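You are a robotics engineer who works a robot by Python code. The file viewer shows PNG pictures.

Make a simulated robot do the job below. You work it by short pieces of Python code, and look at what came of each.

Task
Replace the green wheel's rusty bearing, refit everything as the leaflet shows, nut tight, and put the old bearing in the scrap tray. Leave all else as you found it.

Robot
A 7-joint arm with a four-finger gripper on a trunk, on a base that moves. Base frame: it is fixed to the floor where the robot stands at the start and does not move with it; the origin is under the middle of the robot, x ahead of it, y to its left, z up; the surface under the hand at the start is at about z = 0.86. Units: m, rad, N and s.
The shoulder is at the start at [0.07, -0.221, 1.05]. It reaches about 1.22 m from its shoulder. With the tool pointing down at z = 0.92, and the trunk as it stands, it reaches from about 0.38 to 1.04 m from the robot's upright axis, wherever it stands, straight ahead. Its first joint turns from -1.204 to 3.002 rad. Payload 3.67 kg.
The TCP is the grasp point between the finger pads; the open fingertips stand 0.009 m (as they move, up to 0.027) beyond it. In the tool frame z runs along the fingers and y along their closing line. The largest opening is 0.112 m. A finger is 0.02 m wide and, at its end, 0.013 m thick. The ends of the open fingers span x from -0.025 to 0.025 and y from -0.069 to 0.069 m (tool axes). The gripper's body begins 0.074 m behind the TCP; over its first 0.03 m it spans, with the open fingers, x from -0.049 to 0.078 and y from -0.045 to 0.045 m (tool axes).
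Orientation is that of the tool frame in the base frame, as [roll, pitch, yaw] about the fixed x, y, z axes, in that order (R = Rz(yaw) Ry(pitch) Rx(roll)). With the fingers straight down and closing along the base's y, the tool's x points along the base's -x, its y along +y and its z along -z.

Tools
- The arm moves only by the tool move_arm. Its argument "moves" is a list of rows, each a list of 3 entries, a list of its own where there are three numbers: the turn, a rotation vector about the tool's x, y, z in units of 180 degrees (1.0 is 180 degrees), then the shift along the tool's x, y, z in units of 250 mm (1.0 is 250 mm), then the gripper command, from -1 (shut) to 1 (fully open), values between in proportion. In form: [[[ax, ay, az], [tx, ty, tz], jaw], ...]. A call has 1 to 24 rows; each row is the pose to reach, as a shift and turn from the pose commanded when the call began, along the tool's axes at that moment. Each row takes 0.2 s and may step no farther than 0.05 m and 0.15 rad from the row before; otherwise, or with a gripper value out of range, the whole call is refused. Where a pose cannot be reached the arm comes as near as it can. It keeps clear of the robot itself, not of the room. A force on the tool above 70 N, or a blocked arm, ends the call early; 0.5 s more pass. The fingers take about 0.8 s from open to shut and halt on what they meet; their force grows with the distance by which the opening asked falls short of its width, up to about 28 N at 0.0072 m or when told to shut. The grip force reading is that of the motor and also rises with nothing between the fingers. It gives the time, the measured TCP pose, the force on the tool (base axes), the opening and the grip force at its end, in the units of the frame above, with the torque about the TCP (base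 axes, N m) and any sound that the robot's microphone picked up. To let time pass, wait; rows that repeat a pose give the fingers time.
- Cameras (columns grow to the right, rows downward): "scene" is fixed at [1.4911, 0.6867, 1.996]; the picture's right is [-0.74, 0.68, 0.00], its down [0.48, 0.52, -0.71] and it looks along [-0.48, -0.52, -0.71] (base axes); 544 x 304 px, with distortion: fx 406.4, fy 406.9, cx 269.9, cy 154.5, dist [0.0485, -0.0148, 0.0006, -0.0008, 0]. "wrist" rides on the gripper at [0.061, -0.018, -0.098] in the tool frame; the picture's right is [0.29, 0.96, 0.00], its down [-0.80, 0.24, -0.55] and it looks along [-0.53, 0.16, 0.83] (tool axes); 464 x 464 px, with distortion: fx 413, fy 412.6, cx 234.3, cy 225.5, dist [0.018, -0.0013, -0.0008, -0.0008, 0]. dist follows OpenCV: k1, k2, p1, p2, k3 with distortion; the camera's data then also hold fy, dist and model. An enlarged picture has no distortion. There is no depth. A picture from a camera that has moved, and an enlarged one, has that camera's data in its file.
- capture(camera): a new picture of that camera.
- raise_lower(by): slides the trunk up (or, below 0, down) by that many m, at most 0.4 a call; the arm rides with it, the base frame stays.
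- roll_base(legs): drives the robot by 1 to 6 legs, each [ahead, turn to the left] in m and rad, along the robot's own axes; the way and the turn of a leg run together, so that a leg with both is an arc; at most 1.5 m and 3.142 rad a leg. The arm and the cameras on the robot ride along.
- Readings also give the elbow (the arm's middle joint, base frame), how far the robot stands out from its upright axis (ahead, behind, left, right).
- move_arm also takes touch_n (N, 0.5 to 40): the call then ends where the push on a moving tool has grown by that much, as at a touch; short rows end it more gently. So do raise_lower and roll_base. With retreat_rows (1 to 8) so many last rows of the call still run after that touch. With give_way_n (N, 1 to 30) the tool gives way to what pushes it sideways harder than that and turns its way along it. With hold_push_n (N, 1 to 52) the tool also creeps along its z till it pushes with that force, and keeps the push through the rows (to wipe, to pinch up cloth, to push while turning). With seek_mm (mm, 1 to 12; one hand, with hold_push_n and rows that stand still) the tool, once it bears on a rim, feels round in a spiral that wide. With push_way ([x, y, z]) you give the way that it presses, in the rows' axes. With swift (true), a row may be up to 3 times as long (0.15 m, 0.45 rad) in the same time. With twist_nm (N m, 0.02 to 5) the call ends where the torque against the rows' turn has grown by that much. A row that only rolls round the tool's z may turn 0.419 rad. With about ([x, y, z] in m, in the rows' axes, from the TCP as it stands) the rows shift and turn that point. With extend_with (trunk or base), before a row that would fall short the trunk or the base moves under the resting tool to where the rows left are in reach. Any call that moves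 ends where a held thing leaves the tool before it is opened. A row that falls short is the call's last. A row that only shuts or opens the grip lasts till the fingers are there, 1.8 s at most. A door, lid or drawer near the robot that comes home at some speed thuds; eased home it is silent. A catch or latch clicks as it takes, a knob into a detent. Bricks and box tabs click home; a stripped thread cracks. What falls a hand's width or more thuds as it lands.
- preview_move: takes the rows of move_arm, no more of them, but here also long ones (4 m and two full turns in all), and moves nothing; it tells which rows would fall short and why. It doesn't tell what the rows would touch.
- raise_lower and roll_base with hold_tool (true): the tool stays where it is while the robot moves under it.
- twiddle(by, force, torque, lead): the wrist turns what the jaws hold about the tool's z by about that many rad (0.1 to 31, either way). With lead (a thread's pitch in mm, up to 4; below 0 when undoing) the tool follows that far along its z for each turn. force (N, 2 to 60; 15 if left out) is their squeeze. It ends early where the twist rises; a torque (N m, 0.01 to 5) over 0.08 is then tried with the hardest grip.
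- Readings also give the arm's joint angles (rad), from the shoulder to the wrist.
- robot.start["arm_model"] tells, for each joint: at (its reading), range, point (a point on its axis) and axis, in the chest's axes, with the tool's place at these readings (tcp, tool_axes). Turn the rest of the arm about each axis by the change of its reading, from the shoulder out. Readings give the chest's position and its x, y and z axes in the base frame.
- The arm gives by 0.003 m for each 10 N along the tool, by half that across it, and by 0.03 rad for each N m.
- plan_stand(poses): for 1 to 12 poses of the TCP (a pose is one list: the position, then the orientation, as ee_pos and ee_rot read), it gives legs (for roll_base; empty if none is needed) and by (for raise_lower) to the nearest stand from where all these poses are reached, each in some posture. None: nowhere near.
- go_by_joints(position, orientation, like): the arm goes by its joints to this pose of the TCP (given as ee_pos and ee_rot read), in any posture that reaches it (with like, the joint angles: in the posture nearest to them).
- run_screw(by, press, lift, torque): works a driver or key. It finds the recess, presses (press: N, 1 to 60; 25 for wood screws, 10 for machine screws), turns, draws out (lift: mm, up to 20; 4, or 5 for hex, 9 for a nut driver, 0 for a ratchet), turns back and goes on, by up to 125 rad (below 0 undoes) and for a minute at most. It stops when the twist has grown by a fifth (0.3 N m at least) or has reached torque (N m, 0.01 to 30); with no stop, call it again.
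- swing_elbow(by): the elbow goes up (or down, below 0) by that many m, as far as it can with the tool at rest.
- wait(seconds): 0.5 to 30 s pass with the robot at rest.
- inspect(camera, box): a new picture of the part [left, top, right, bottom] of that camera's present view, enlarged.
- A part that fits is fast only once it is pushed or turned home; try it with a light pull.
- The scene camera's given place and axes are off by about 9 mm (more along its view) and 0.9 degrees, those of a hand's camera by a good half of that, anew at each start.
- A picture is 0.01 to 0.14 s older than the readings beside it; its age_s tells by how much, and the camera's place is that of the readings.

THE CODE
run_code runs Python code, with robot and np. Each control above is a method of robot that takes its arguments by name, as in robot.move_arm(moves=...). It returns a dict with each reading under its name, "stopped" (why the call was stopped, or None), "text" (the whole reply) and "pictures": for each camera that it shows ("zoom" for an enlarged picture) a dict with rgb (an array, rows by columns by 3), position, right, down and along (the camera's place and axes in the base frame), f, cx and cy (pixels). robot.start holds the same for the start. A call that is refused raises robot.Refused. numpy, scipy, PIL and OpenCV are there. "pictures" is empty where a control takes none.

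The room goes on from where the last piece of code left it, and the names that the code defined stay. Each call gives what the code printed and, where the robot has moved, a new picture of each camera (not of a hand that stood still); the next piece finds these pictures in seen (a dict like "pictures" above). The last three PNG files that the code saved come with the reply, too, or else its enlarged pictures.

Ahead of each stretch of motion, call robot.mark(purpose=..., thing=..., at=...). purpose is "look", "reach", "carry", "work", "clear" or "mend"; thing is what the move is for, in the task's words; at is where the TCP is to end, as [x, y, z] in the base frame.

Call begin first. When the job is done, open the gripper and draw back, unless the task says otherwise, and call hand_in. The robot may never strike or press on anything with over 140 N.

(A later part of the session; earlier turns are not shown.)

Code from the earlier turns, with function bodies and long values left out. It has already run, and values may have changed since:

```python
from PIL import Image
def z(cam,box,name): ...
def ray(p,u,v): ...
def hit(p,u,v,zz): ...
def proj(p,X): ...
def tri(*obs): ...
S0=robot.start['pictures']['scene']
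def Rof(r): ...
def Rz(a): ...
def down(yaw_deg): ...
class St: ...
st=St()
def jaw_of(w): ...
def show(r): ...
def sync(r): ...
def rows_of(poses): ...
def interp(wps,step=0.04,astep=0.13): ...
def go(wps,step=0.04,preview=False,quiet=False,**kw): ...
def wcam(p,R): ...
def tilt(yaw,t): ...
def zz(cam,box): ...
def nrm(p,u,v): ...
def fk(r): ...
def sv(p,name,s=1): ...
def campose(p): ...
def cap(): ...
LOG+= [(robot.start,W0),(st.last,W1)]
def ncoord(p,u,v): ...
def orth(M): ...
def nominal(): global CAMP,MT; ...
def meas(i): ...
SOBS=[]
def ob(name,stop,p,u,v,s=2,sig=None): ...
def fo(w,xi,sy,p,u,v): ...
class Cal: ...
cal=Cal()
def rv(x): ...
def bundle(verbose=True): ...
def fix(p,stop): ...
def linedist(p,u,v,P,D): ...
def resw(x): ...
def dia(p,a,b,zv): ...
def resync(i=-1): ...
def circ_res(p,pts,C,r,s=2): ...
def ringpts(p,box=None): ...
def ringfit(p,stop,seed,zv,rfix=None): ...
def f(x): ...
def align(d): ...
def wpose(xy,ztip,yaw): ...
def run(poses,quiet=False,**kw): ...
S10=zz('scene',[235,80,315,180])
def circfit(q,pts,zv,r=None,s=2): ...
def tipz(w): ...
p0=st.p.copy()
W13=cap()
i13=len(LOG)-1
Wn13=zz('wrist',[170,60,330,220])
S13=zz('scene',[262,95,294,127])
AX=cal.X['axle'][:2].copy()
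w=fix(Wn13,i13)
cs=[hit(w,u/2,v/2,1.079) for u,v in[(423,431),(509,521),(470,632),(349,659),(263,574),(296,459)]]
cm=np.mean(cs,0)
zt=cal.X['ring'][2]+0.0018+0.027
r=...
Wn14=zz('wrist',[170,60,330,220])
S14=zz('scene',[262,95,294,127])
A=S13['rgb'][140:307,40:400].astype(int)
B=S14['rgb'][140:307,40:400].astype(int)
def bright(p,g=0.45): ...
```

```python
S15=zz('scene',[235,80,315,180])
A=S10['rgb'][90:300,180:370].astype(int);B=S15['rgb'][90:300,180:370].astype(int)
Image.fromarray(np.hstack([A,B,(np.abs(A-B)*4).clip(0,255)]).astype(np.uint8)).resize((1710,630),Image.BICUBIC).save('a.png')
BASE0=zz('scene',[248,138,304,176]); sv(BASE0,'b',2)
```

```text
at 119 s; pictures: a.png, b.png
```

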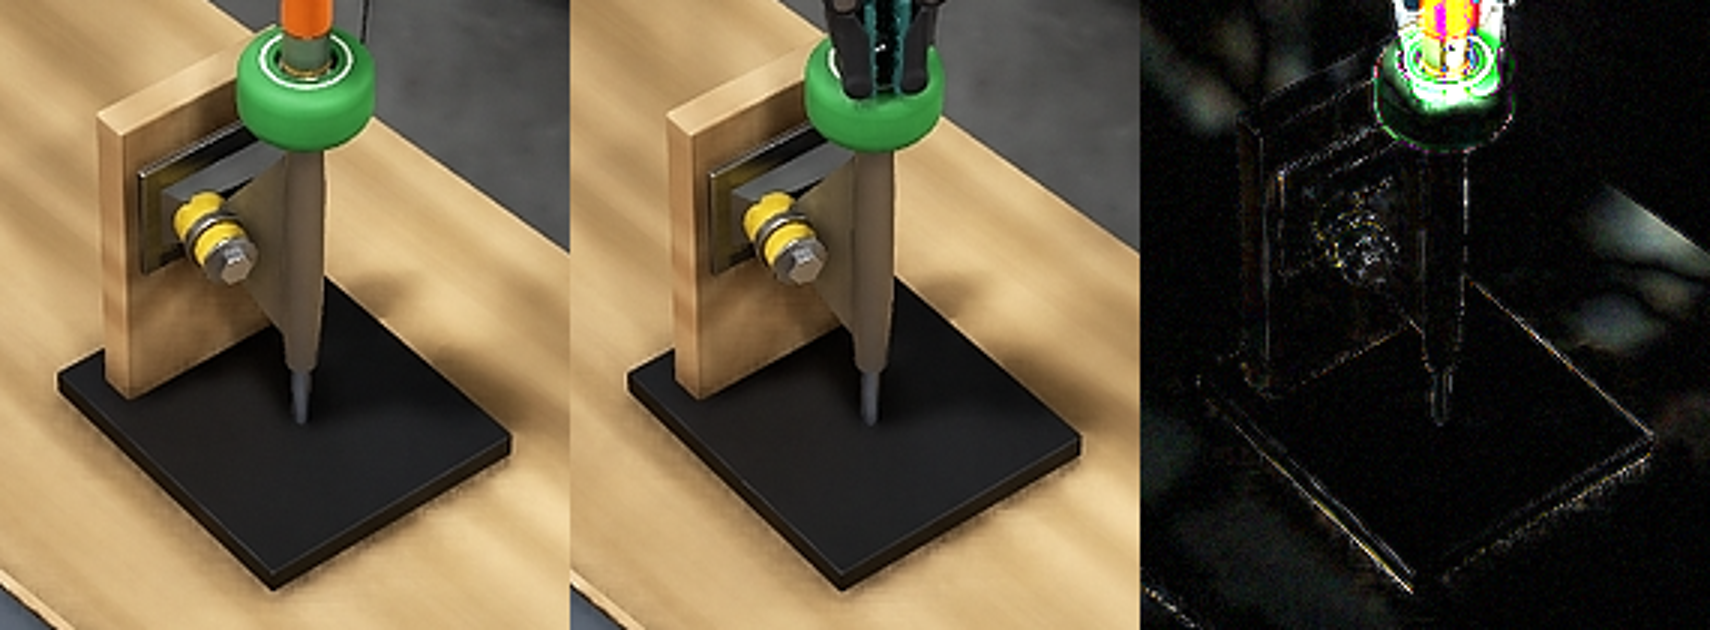

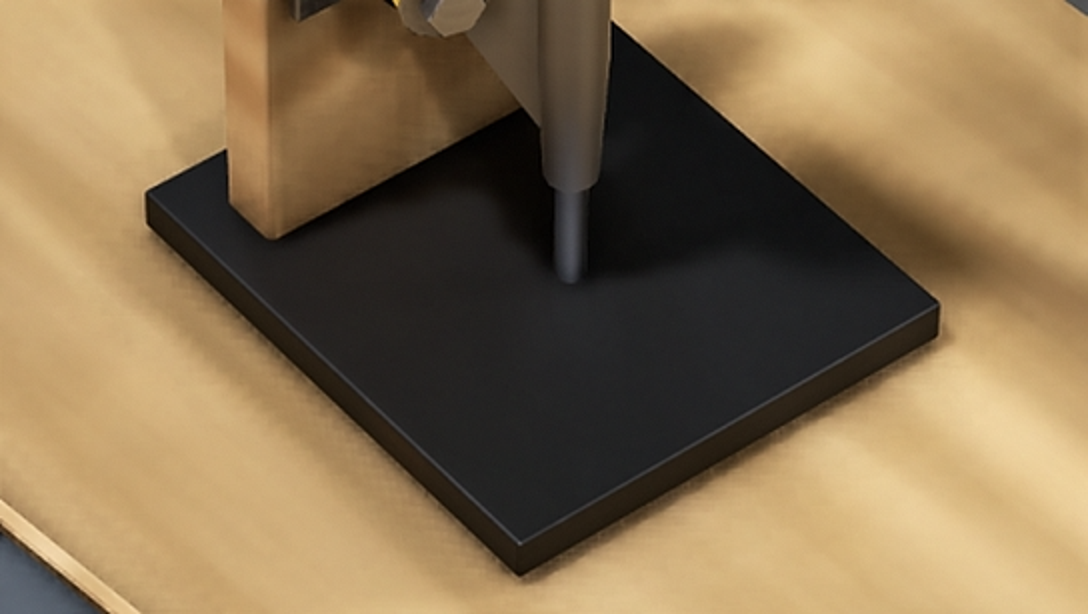

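```python
robot.mark(purpose='work',thing='nut',at=[AX[0],AX[1],1.108])
r=robot.twiddle(by=-6.3,force=12,lead=-1.25); print(r['text']); sync(r)
W15=cap();i15=len(LOG)-1
Wn15=zz('wrist',[170,60,330,220]); sv(bright(Wn15,0.6),'a',2)
S15=zz('scene',[262,95,294,127]); sv(S15,'b',2)
def basediff(name='c'):
    B=zz('scene',[248,138,304,176]); Image.fromarray((np.abs(B['rgb'].astype(int)-BASE0['rgb'])*4).clip(0,255).astype(np.uint8)).save(name+'.png'); return B
basediff();
```

```text
time_s: 137.9
ee_pos: [0.719, -0.1294, 1.1014]
ee_rot: [3.132, -0.001, -2.128]
contact_force: [0.0, 0.3, 0.0]
mean force: [-0.62, 0.72, -1.71]
moment: [0.01, -0.02, 0.0]
gripper_width: 0.0139
grip_force: 0.1
joint angles: [2.731, 0.161, 0.339, 1.712, -0.3, -1.107, -0.618]
elbow: [0.309, -0.2926, 1.5095]
trunk travel left (down, up): [-0.498, 0.342]
robot x, y, heading: [0.0004, 0.0, 0.002]
stands out: [0.784, 0.28, 0.3, 0.371]
chest position: [0.0013, 0.0005, 1.0509]
chest axes: [[1.0, -0.0001, -0.0002], [0.0001, 1.0, 0.0002], [0.0002, -0.0002, 1.0]]
fingers rolled: -6.301
strokes: 4
ee [ 0.719  -0.1294  1.1014] [ 3.132 -0.001 -2.128] 
cam [ 0.7199 -0.1292  1.1023] [ 3.1317  0.0011 -2.1281] 
fk [ 0.72   -0.1281  1.1024] [ 3.1323  0.0006 -2.1276]
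at 138 s; pictures: scene, wrist, a.png, b.png, c.png
```

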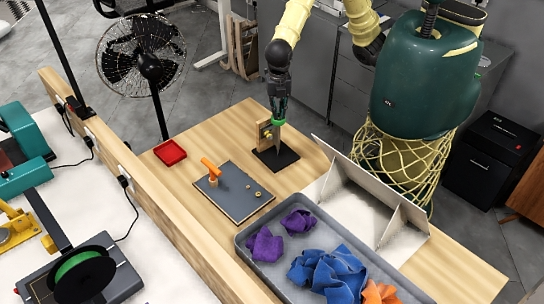

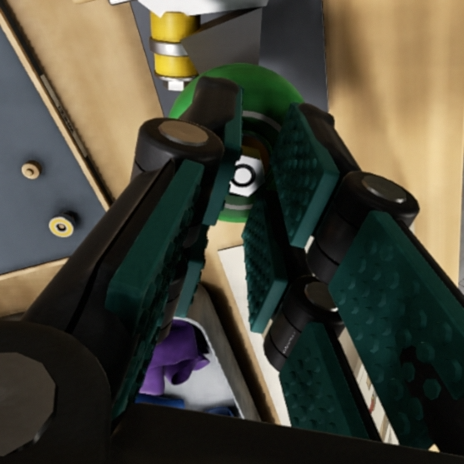

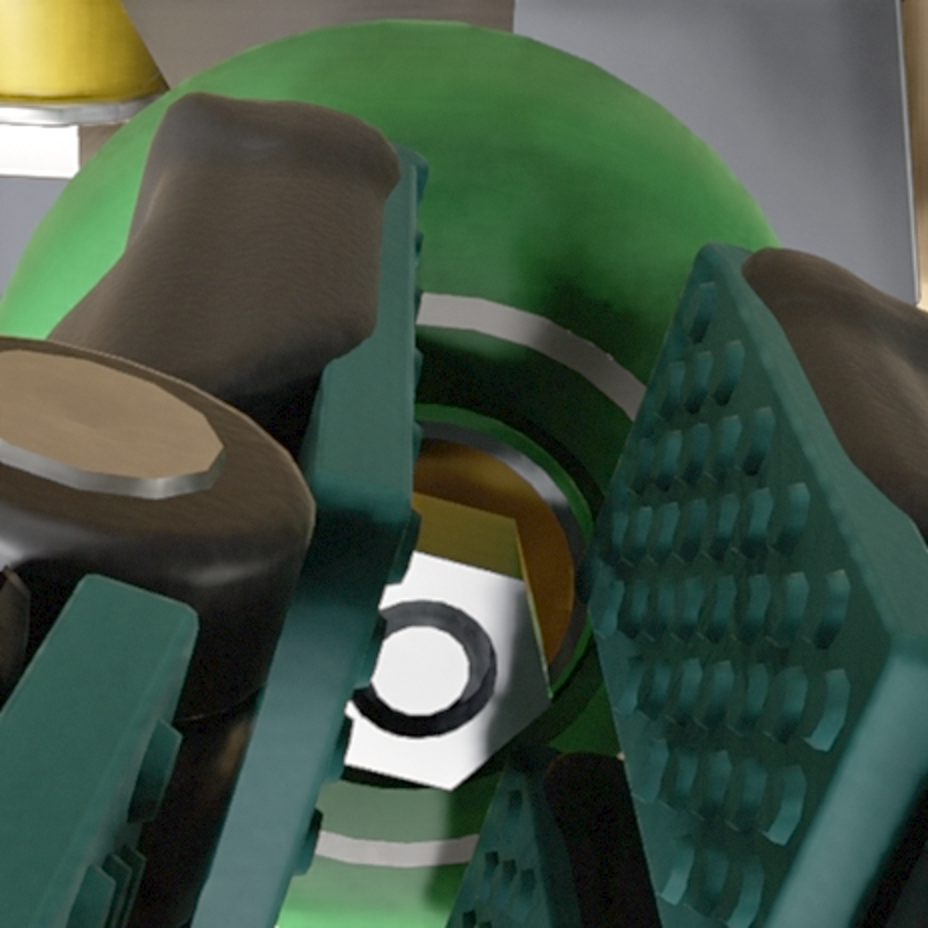

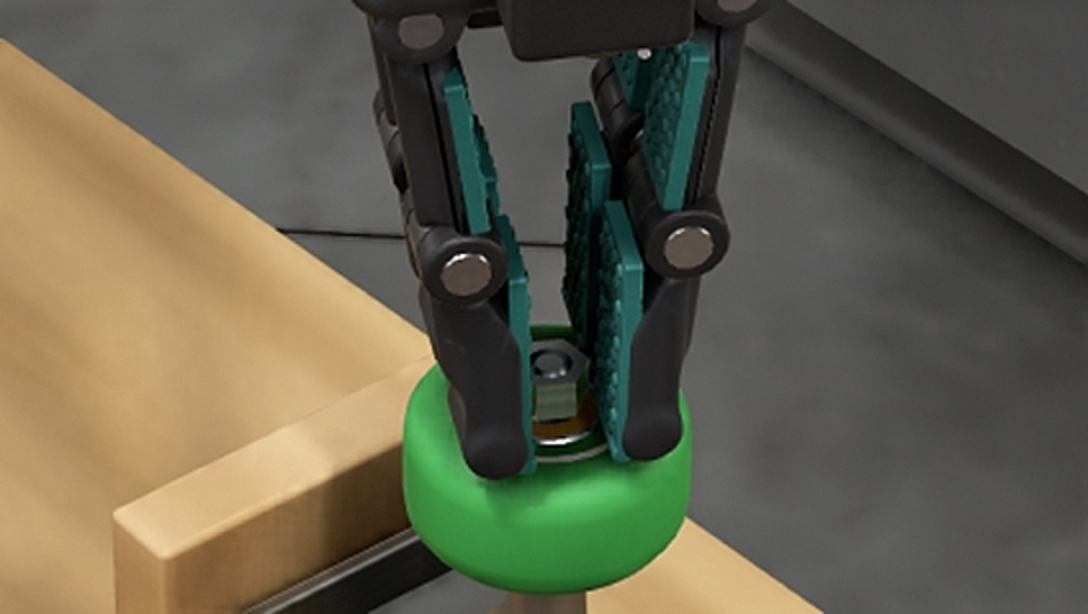

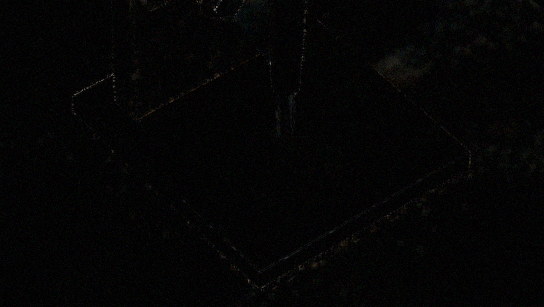

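```python
resync()
w=fix(Wn15,i15);a=hit(w,420/2,667/2,1.0798);print(a)
AX=a[:2].copy()
r=go([([AX[0],AX[1],st.p[2]-0.0018],down(58),None)],quiet=True)
r=robot.twiddle(by=-15.7,force=12,lead=-1.25); print(r['text']); sync(r)
W16=cap();i16=len(LOG)-1
Wn16=zz('wrist',[170,60,330,220]); sv(bright(Wn16,0.6),'a',2)
S16=zz('scene',[262,95,294,127]); sv(S16,'b',2)
basediff();
```

```text
pose [ 0.7197 -0.1289  1.102 ] [ 3.132   0.0003 -2.1279]
[ 0.7195 -0.1289  1.0798]
time_s: 182.3
ee_pos: [0.7183, -0.1283, 1.1058]
ee_rot: [3.139, -0.007, -2.123]
contact_force: [-0.5, -0.9, -0.2]
mean force: [0.77, -0.06, -1.39]
moment: [0.0, -0.03, 0.01]
gripper_width: 0.0151
grip_force: 0.1
joint angles: [2.758, 0.087, 0.267, 1.707, -0.204, -1.098, -0.703]
elbow: [0.2982, -0.2582, 1.518]
trunk travel left (down, up): [-0.498, 0.342]
robot x, y, heading: [0.0004, 0.0, 0.002]
stands out: [0.782, 0.28, 0.3, 0.329]
chest position: [0.0012, 0.0005, 1.0509]
chest axes: [[1.0, 0.0, -0.0001], [0.0, 1.0, 0.0003], [0.0001, -0.0003, 1.0]]
fingers rolled: -15.708
strokes: 7
ee [ 0.7183 -0.1283  1.1058] [ 3.139 -0.007 -2.123] 
cam [ 0.7196 -0.1296  1.1068] [ 3.1383 -0.0074 -2.1256] 
fk [ 0.7198 -0.1286  1.1075] [ 3.1393 -0.0078 -2.1249]
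at 182 s; pictures: scene, wrist, a.png, b.png, c.png
```

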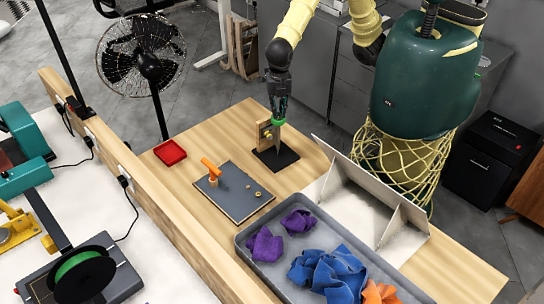

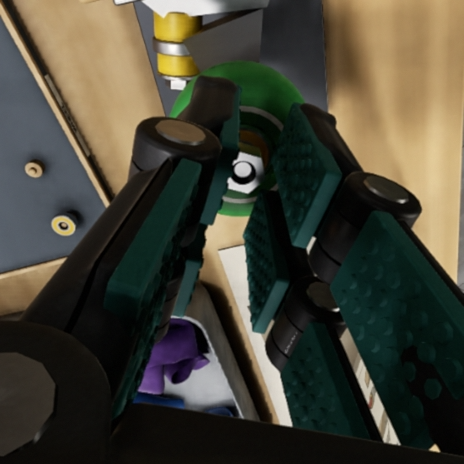

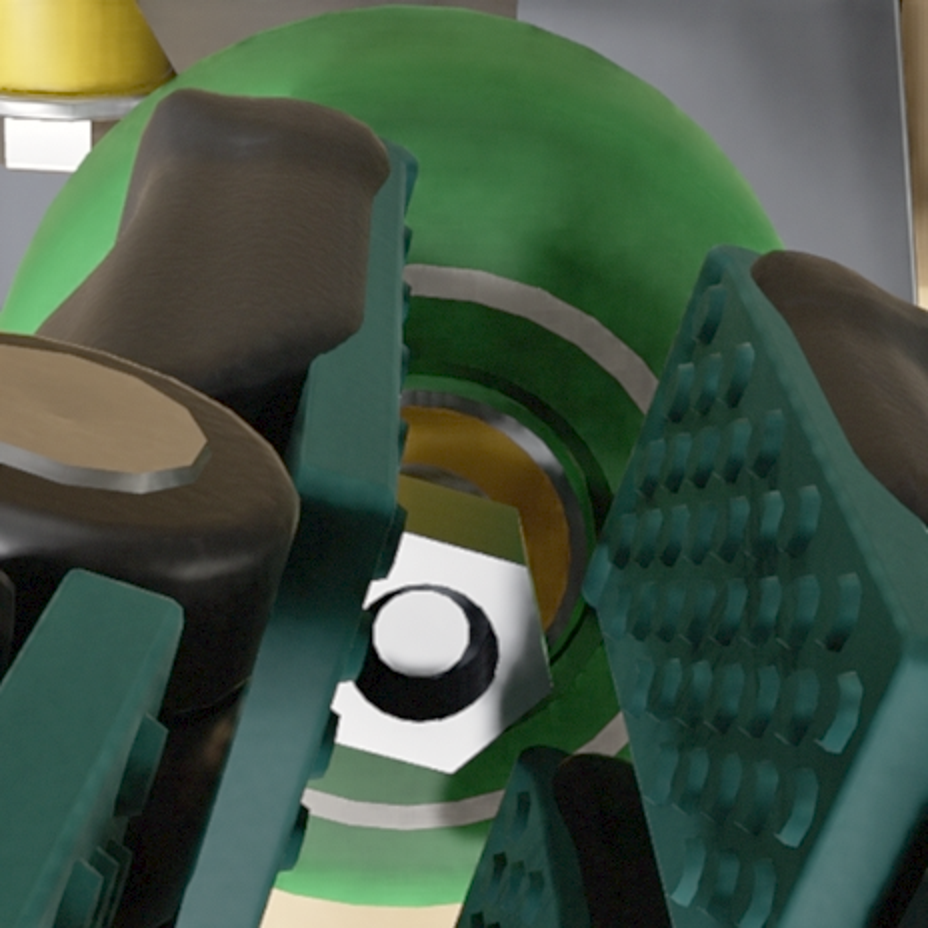

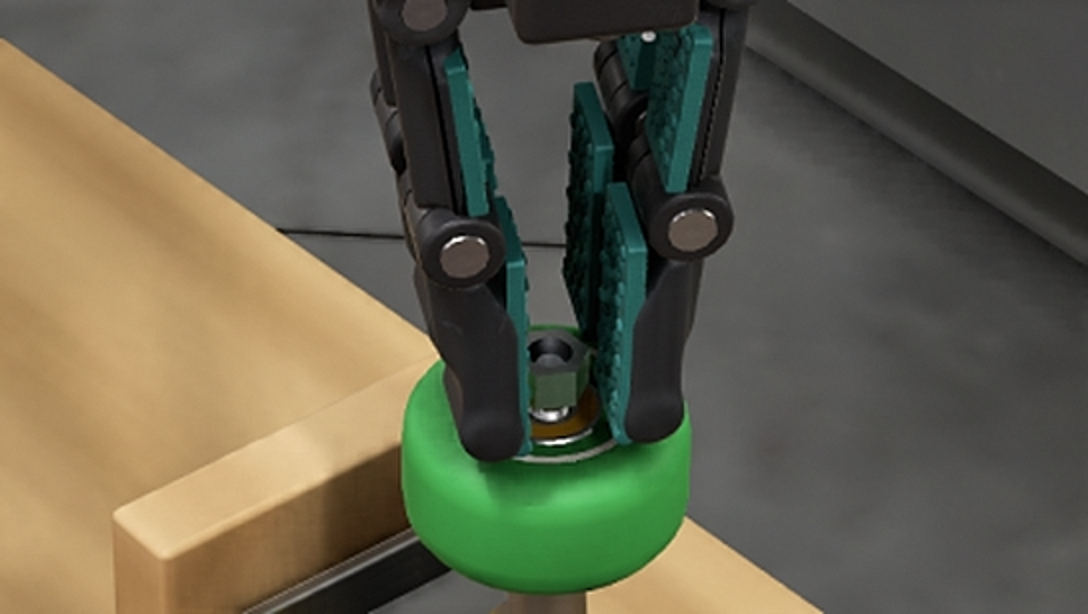

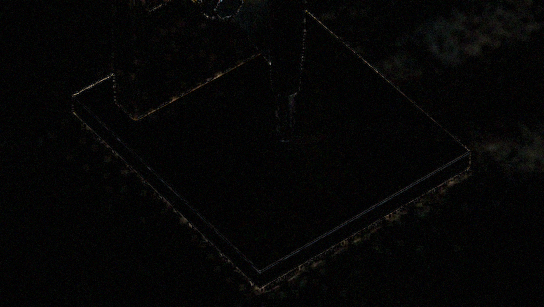

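```python
resync()
w=fix(Wn16,i16);a=hit(w,421.5/2,632.5/2,1.0798);print(a,[hit(w,423/2,652/2,zv)[:2]-a[:2] for zv in(1.082,1.083,1.084)])
AX=a[:2].copy()
r=go([([AX[0],AX[1],1.0995],down(58),None,0.003)],quiet=True,touch_n=3);print(r['stopped'])
r=robot.twiddle(by=-22,force=12,lead=-1.0); print(r['text']); sync(r)
W17=cap();i17=len(LOG)-1
Wn17=zz('wrist',[170,60,330,220]); sv(bright(Wn17,0.6),'a',2)
S17=zz('scene',[262,95,294,127]); sv(bright(S17,0.7),'b',2)
basediff();
```

```text
pose [ 0.7192 -0.1288  1.1067] [ 3.1389 -0.0074 -2.1245]
[ 0.7189 -0.1288  1.0798] [array([0.    , 0.0001]), array([-0.0001, -0.0004]), array([-0.0002, -0.0008])]
stopped in row 2: the force on the tool changed by as much as was asked; the commanded pose now lies on the row's line, as far along as the tool got
time_s: 189.4
ee_pos: [0.7203, -0.1307, 1.1104]
ee_rot: [-3.14, 0.012, 0.493]
contact_force: [-0.4, -0.2, -0.7]
moment: [-0.02, 0.03, 0.01]
gripper_width: 0.0096
grip_force: 27.8
joint angles: [2.496, 0.506, 0.826, 1.698, -0.799, -1.367, -2.84]
elbow: [0.3717, -0.4512, 1.4099]
trunk travel left (down, up): [-0.498, 0.342]
robot x, y, heading: [0.0004, 0.0, 0.002]
stands out: [0.789, 0.28, 0.3, 0.547]
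chest position: [0.0013, 0.0004, 1.0508]
chest axes: [[1.0, -0.0001, -0.0002], [0.0001, 1.0, 0.0004], [0.0002, -0.0004, 1.0]]
fingers rolled: -2.618
strokes: 2
stopped: it has come off its thread and is still held
ee [ 0.7203 -0.1307  1.1104] [-3.14   0.012  0.493] 
cam [ 0.722  -0.1307  1.1115] [-3.1401  0.0121  0.4936] 
fk [ 0.7206 -0.1285  1.1117] [-3.1383  0.0099  0.4943]
at 189 s; pictures: scene, wrist, a.png, b.png, c.png
```

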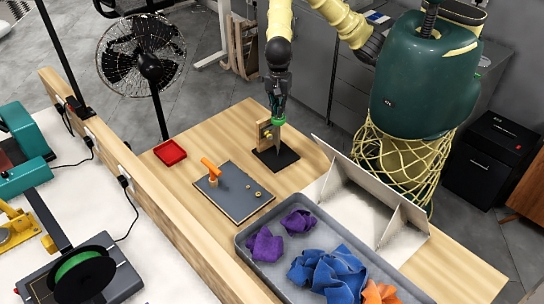

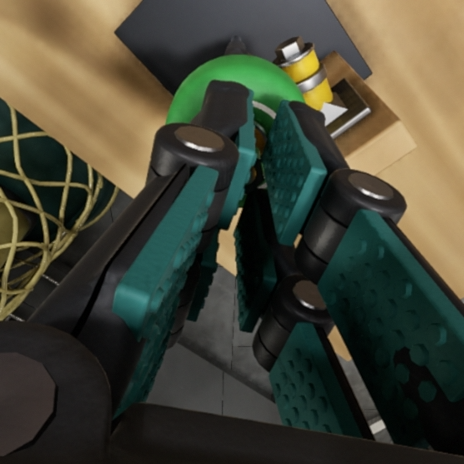

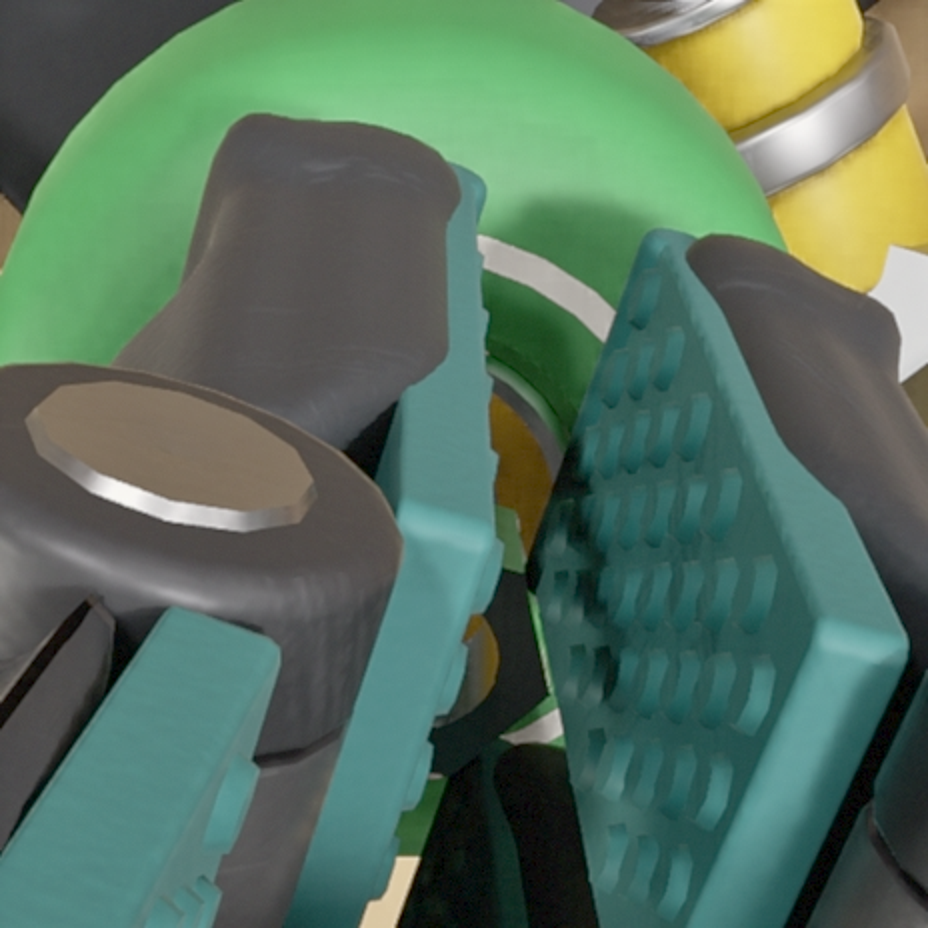

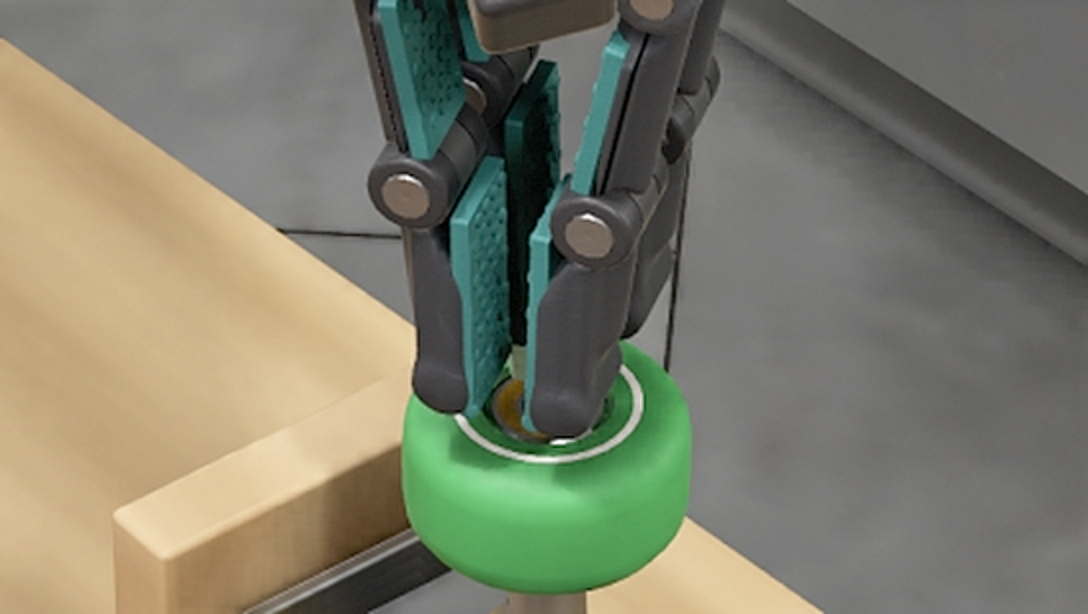

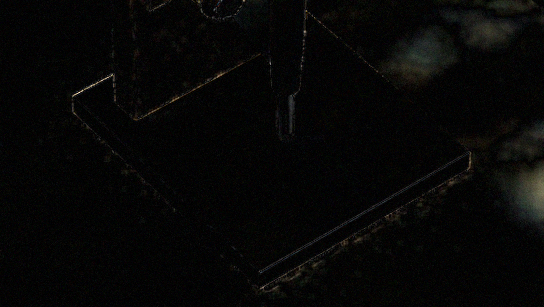

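```python
resync()
wT=fix(Wn17,'T')
for zv in (0.022,0.023,0.024,0.025):
    c=[hit(wT,u/2,v/2,zv) for u,v in[(523,572),(452,775)]];print(zv,c,np.linalg.norm(c[0]-c[1]))
NP=np.array([0.900,-0.137])
robot.mark(purpose='carry',thing='nut',at=[NP[0],NP[1],0.902])
p0=st.p.copy()
r=go([(p0+[0,0,0.02],down(204),None,0.01),([0.78,-0.13,1.135],down(150),None),([0.86,-0.135,1.07],down(95),None),([NP[0]-0.003,NP[1],0.99],down(55),None),([NP[0],NP[1],0.914],down(45),None,0.026)])
W18=cap();i18=len(LOG)-1
Wn18=zz('wrist',[170,60,330,220]); sv(bright(Wn18,0.6),'a',2)
u,v=proj(fix(S0,'S'),[*NP,0.885])[0]
S18=zz('scene',[u-16,v-16,u+16,v+16]); sv(bright(S18,0.7),'b',2)
Sa=zz('scene',[268,108,288,124]); sv(Sa,'c',2)
```

```text
pose [ 0.721  -0.13    1.1112] [-3.1394  0.0113  0.4937]
0.022 [array([0.0071, 0.0035, 0.022 ]), array([-0.0057,  0.0036,  0.022 ])] 0.012758214484821584
0.023 [array([0.0067, 0.0037, 0.023 ]), array([-0.0062,  0.0038,  0.023 ])] 0.012867882880387803
0.024 [array([0.0062, 0.0039, 0.024 ]), array([-0.0067,  0.004 ,  0.024 ])] 0.01297755127595402
0.025 [array([0.0058, 0.0041, 0.025 ]), array([-0.0073,  0.0042,  0.025 ])] 0.01308721967152024
{'time_s': 195.9, 'ee_pos': [0.8982, -0.1375, 0.9129], 'ee_rot': [3.139, -0.003, -2.358], 'contact_force': [0.4, 0.1, -0.2], 'moment': [0.01, 0.02, -0.01], 'gripper_width': 0.0096, 'grip_force': 28.6, 'joint angles': [2.288, 0.023, 0.204, 1.312, -0.199, -1.0, -0.557], 'stopped': None}
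["joints allow a turn about the tool's z of: [2.269, -2.793]"]
cmd [ 0.9   -0.137  0.914]
ee [ 0.8982 -0.1375  0.9129] [ 3.139 -0.003 -2.358] 
cam [ 0.8991 -0.137   0.9139] [ 3.1385 -0.0022 -2.3574] 
fk [ 0.8995 -0.1367  0.9144] [ 3.1391 -0.0013 -2.3576]
at 196 s; pictures: scene, wrist, a.png, b.png, c.png
```

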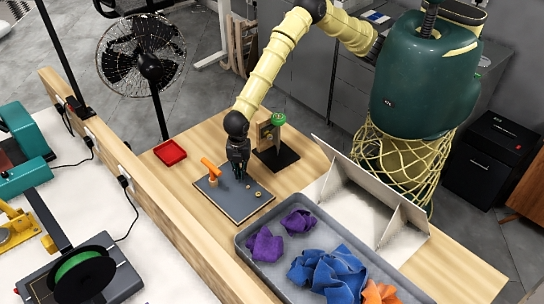

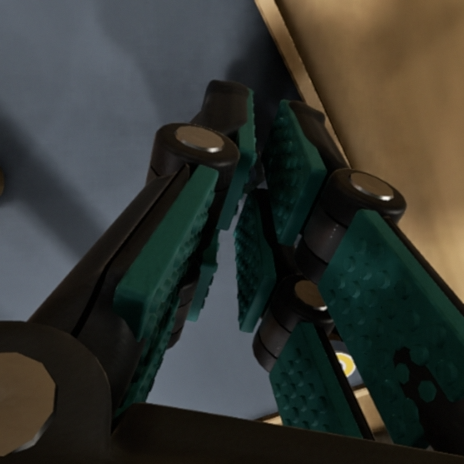

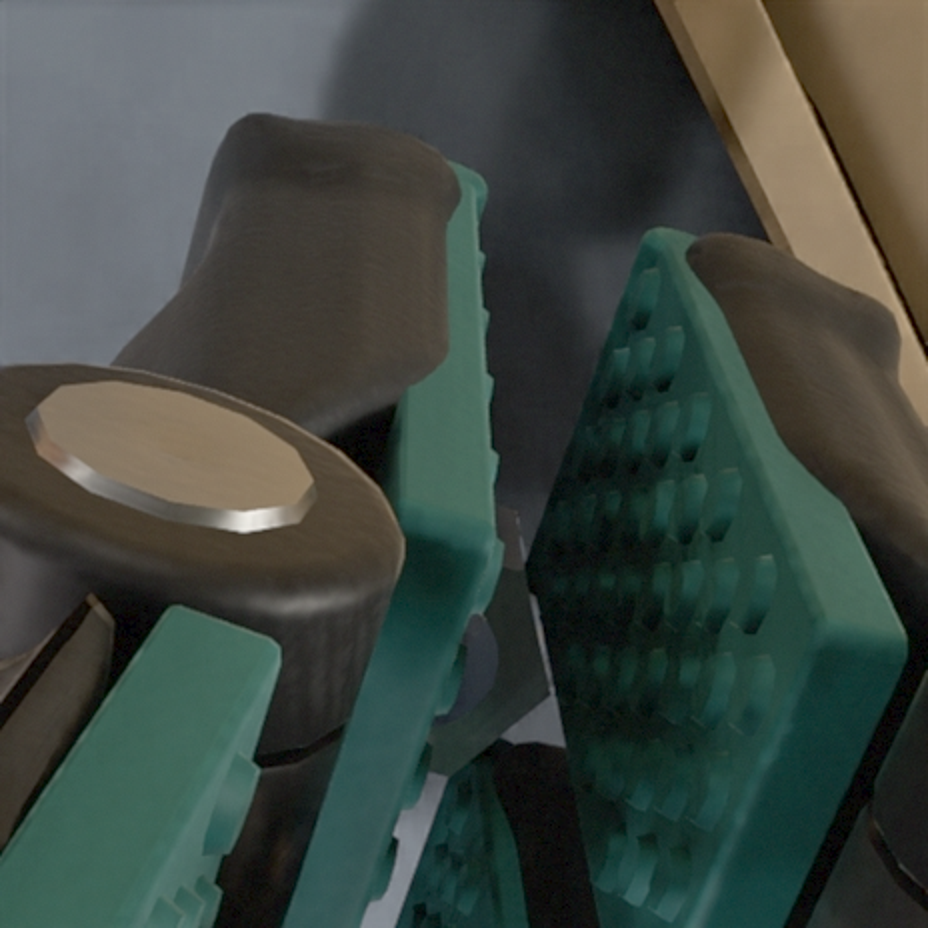

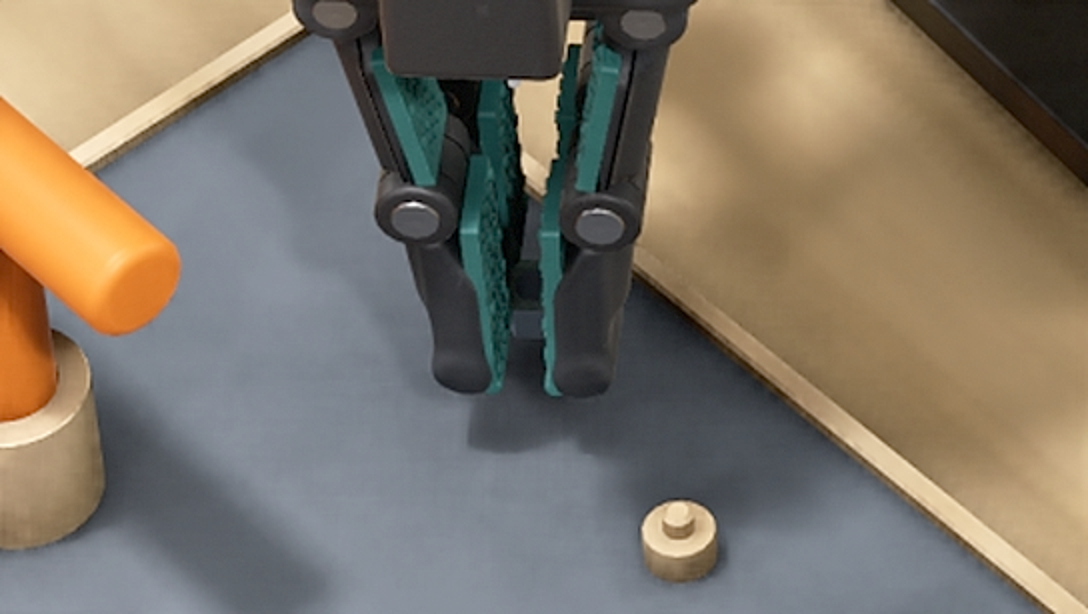

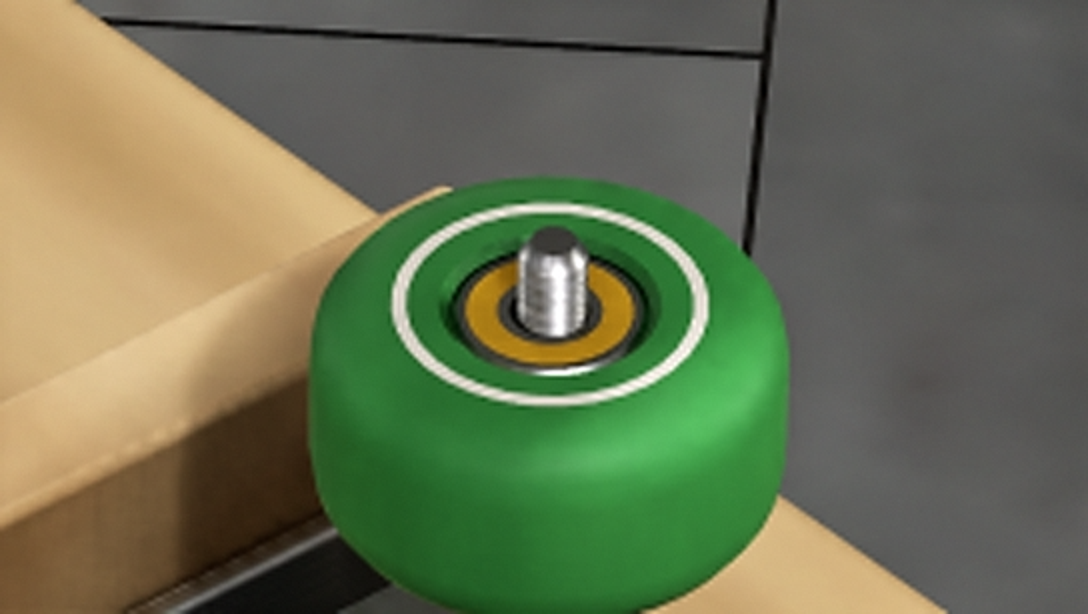

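```python
resync()
r=go([([*NP,0.905],down(45),None,0.005),([*NP,0.899],None,None,0.001)],touch_n=3.5)
W19=cap()
Wn19=zz('wrist',[170,60,330,220]); sv(bright(Wn19,0.5),'a',2)
S19=zz('scene',[u-16,v-16,u+16,v+16]); sv(bright(S19,0.6),'b',2)
```

```text
pose [ 0.8989 -0.1371  0.9137] [ 3.1389 -0.0022 -2.3577]
{'time_s': 198.0, 'ee_pos': [0.9002, -0.1373, 0.8993], 'ee_rot': [-3.137, 0.007, -2.356], 'contact_force': [0.1, -0.8, 0.1], 'moment': [0.01, 0.01, 0.02], 'gripper_width': 0.0096, 'grip_force': 27.1, 'joint angles': [2.274, 0.019, 0.202, 1.319, -0.202, -0.969, -0.555], 'stopped': None}
["joints allow a turn about the tool's z of: [2.269, -2.793]"]
cmd [ 0.9   -0.137  0.899]
ee [ 0.9002 -0.1373  0.8993] [-3.137  0.007 -2.356] 
cam [ 0.9013 -0.1354  0.9001] [-3.1364  0.0072 -2.3574] 
fk [ 0.9008 -0.1346  0.8996] [-3.1367  0.0055 -2.3549]
at 198 s; pictures: scene, wrist, a.png, b.png
```

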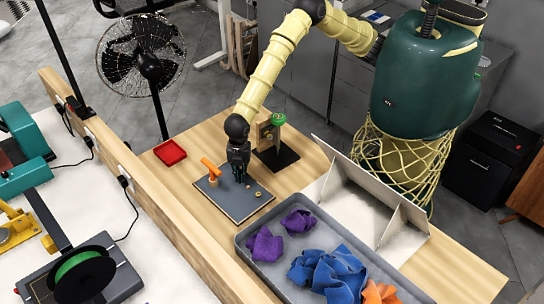

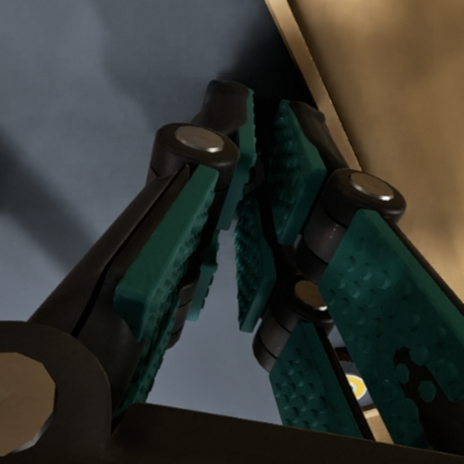

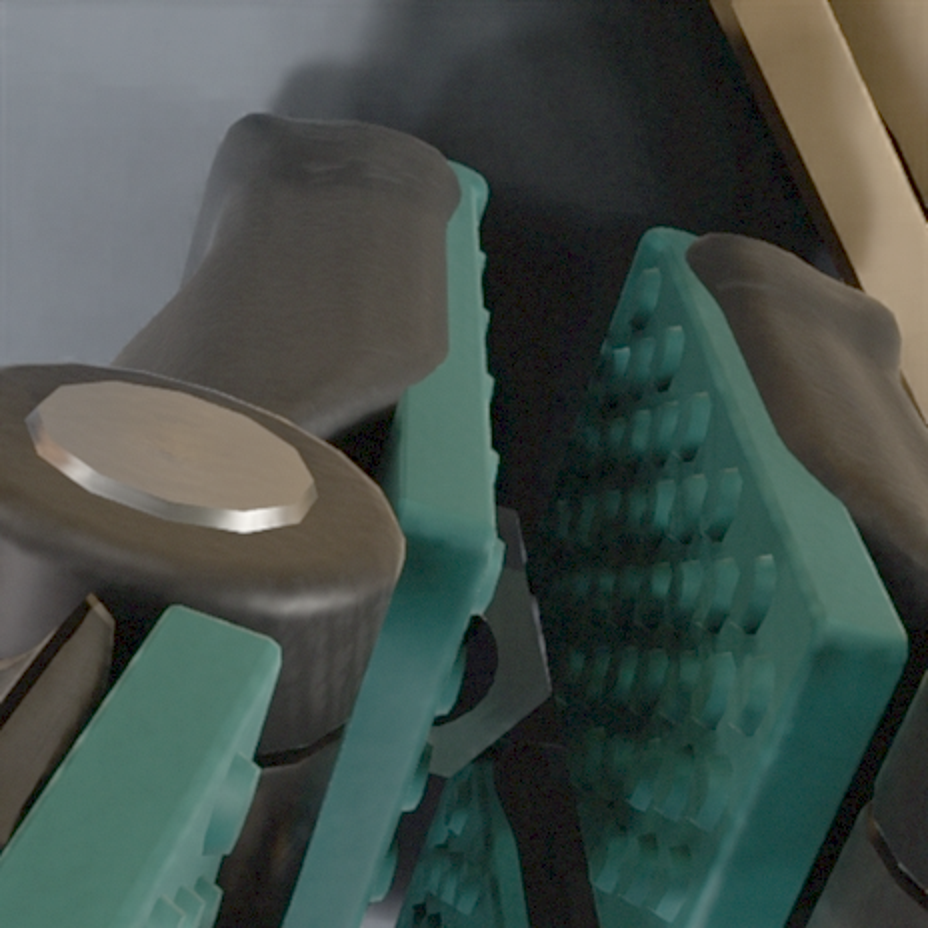

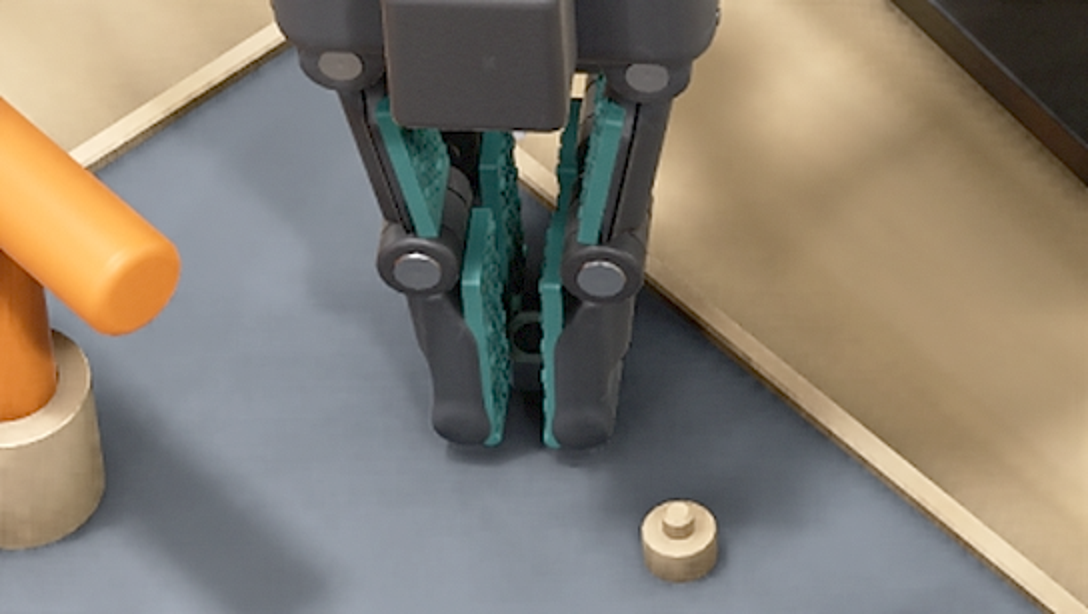

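```python
r=go([([*NP,0.896],None,None,0.0006)],touch_n=3)
W20=cap()
```

```text
{'time_s': 199.4, 'ee_pos': [0.9004, -0.1376, 0.8992], 'ee_rot': [-3.137, 0.007, -2.356], 'contact_force': [-0.5, -0.2, 0.5], 'moment': [0.0, -0.02, 0.01], 'gripper_width': 0.0096, 'grip_force': 27.8, 'joint angles': [2.274, 0.021, 0.202, 1.318, -0.202, -0.969, -0.555], 'stopped': "stopped in row 5: the force on the tool changed by as much as was asked; the commanded pose now lies on the row's line, as far along as the tool got"}
["joints allow a turn about the tool's z of: [2.269, -2.793]", "stopped in row 5: the force on the tool changed by as much as was asked; the commanded pose now lies on the row's line, as far along as the tool got"]
cmd [ 0.9004 -0.1376  0.8992]
ee [ 0.9004 -0.1376  0.8992] [-3.137  0.007 -2.356] 
cam [ 0.9016 -0.1357  0.9001] [-3.1366  0.0072 -2.3575] 
fk [ 0.9015 -0.1357  0.9001] [-3.137   0.0071 -2.3566]
at 199 s; pictures: scene, wrist
```

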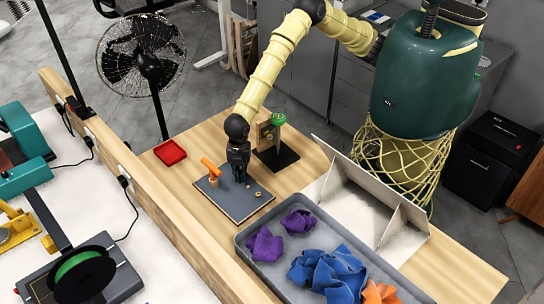

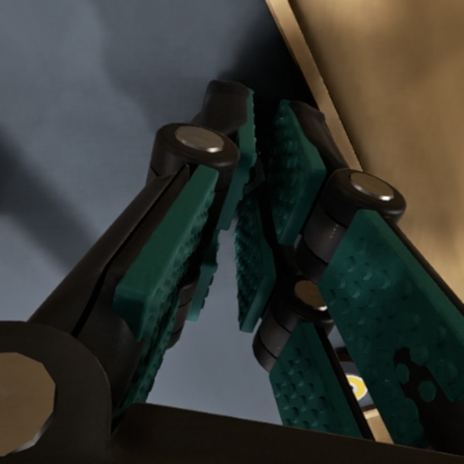

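```python
resync(); NUTP=(st.p.copy(),st.R.copy()); MAT=0.868
p0=st.p.copy()
robot.mark(purpose='clear',thing='nut',at=(p0+[0,0,0.03]).tolist())
r=go([(p0,None,jaw_of(0.024)),(p0+[0,0,0.03],None,None,0.015)],quiet=True)
sa=fix(Sa,'S');AX=hit(sa,551/2,240/2,1.0798)[:2];print(AX)
robot.mark(purpose='reach',thing='green wheel',at=[AX[0],AX[1],1.073])
r=go([([0.89,-0.136,1.02],down(45),jaw_of(0.05)),([0.84,-0.134,1.11],None,jaw_of(0.07)),([0.76,-0.131,1.135],None,jaw_of(0.076)),([*AX,1.115],None,None,0.025),([*AX,1.080],None,None,0.012)])
W21=cap();i21=len(LOG)-1
Wn21=zz('wrist',[140,90,340,290]); sv(Wn21,'a',2)
S21=zz('scene',[258,95,298,135]); sv(S21,'b',2)
Snut=zz('scene',[u-8,v-5,u+8,v+11]); sv(bright(Snut,0.7),'c',2)
```

```text
pose [ 0.9012 -0.1363  0.8998] [-3.1369  0.0071 -2.3567]
[ 0.7193 -0.1298]
{'time_s': 204.2, 'ee_pos': [0.7175, -0.1287, 1.078], 'ee_rot': [-3.141, -0.002, -2.355], 'contact_force': [-0.3, -0.1, 0.3], 'moment': [0.01, 0.04, -0.02], 'gripper_width': 0.0769, 'grip_force': 0.0, 'joint angles': [2.747, 0.059, 0.236, 1.744, -0.169, -1.033, -0.501], 'stopped': None}
["joints allow a turn about the tool's z of: [1.396, -3.142]"]
cmd [ 0.7193 -0.1298  1.08  ]
ee [ 0.7175 -0.1287  1.078 ] [-3.141 -0.002 -2.355] 
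cam [ 0.7184 -0.1312  1.081 ] [-3.1405 -0.0023 -2.3576] 
fk [ 0.7179 -0.1287  1.0797] [-3.1416 -0.003  -2.356 ]
at 204 s; pictures: scene, wrist, a.png, b.png, c.png
```

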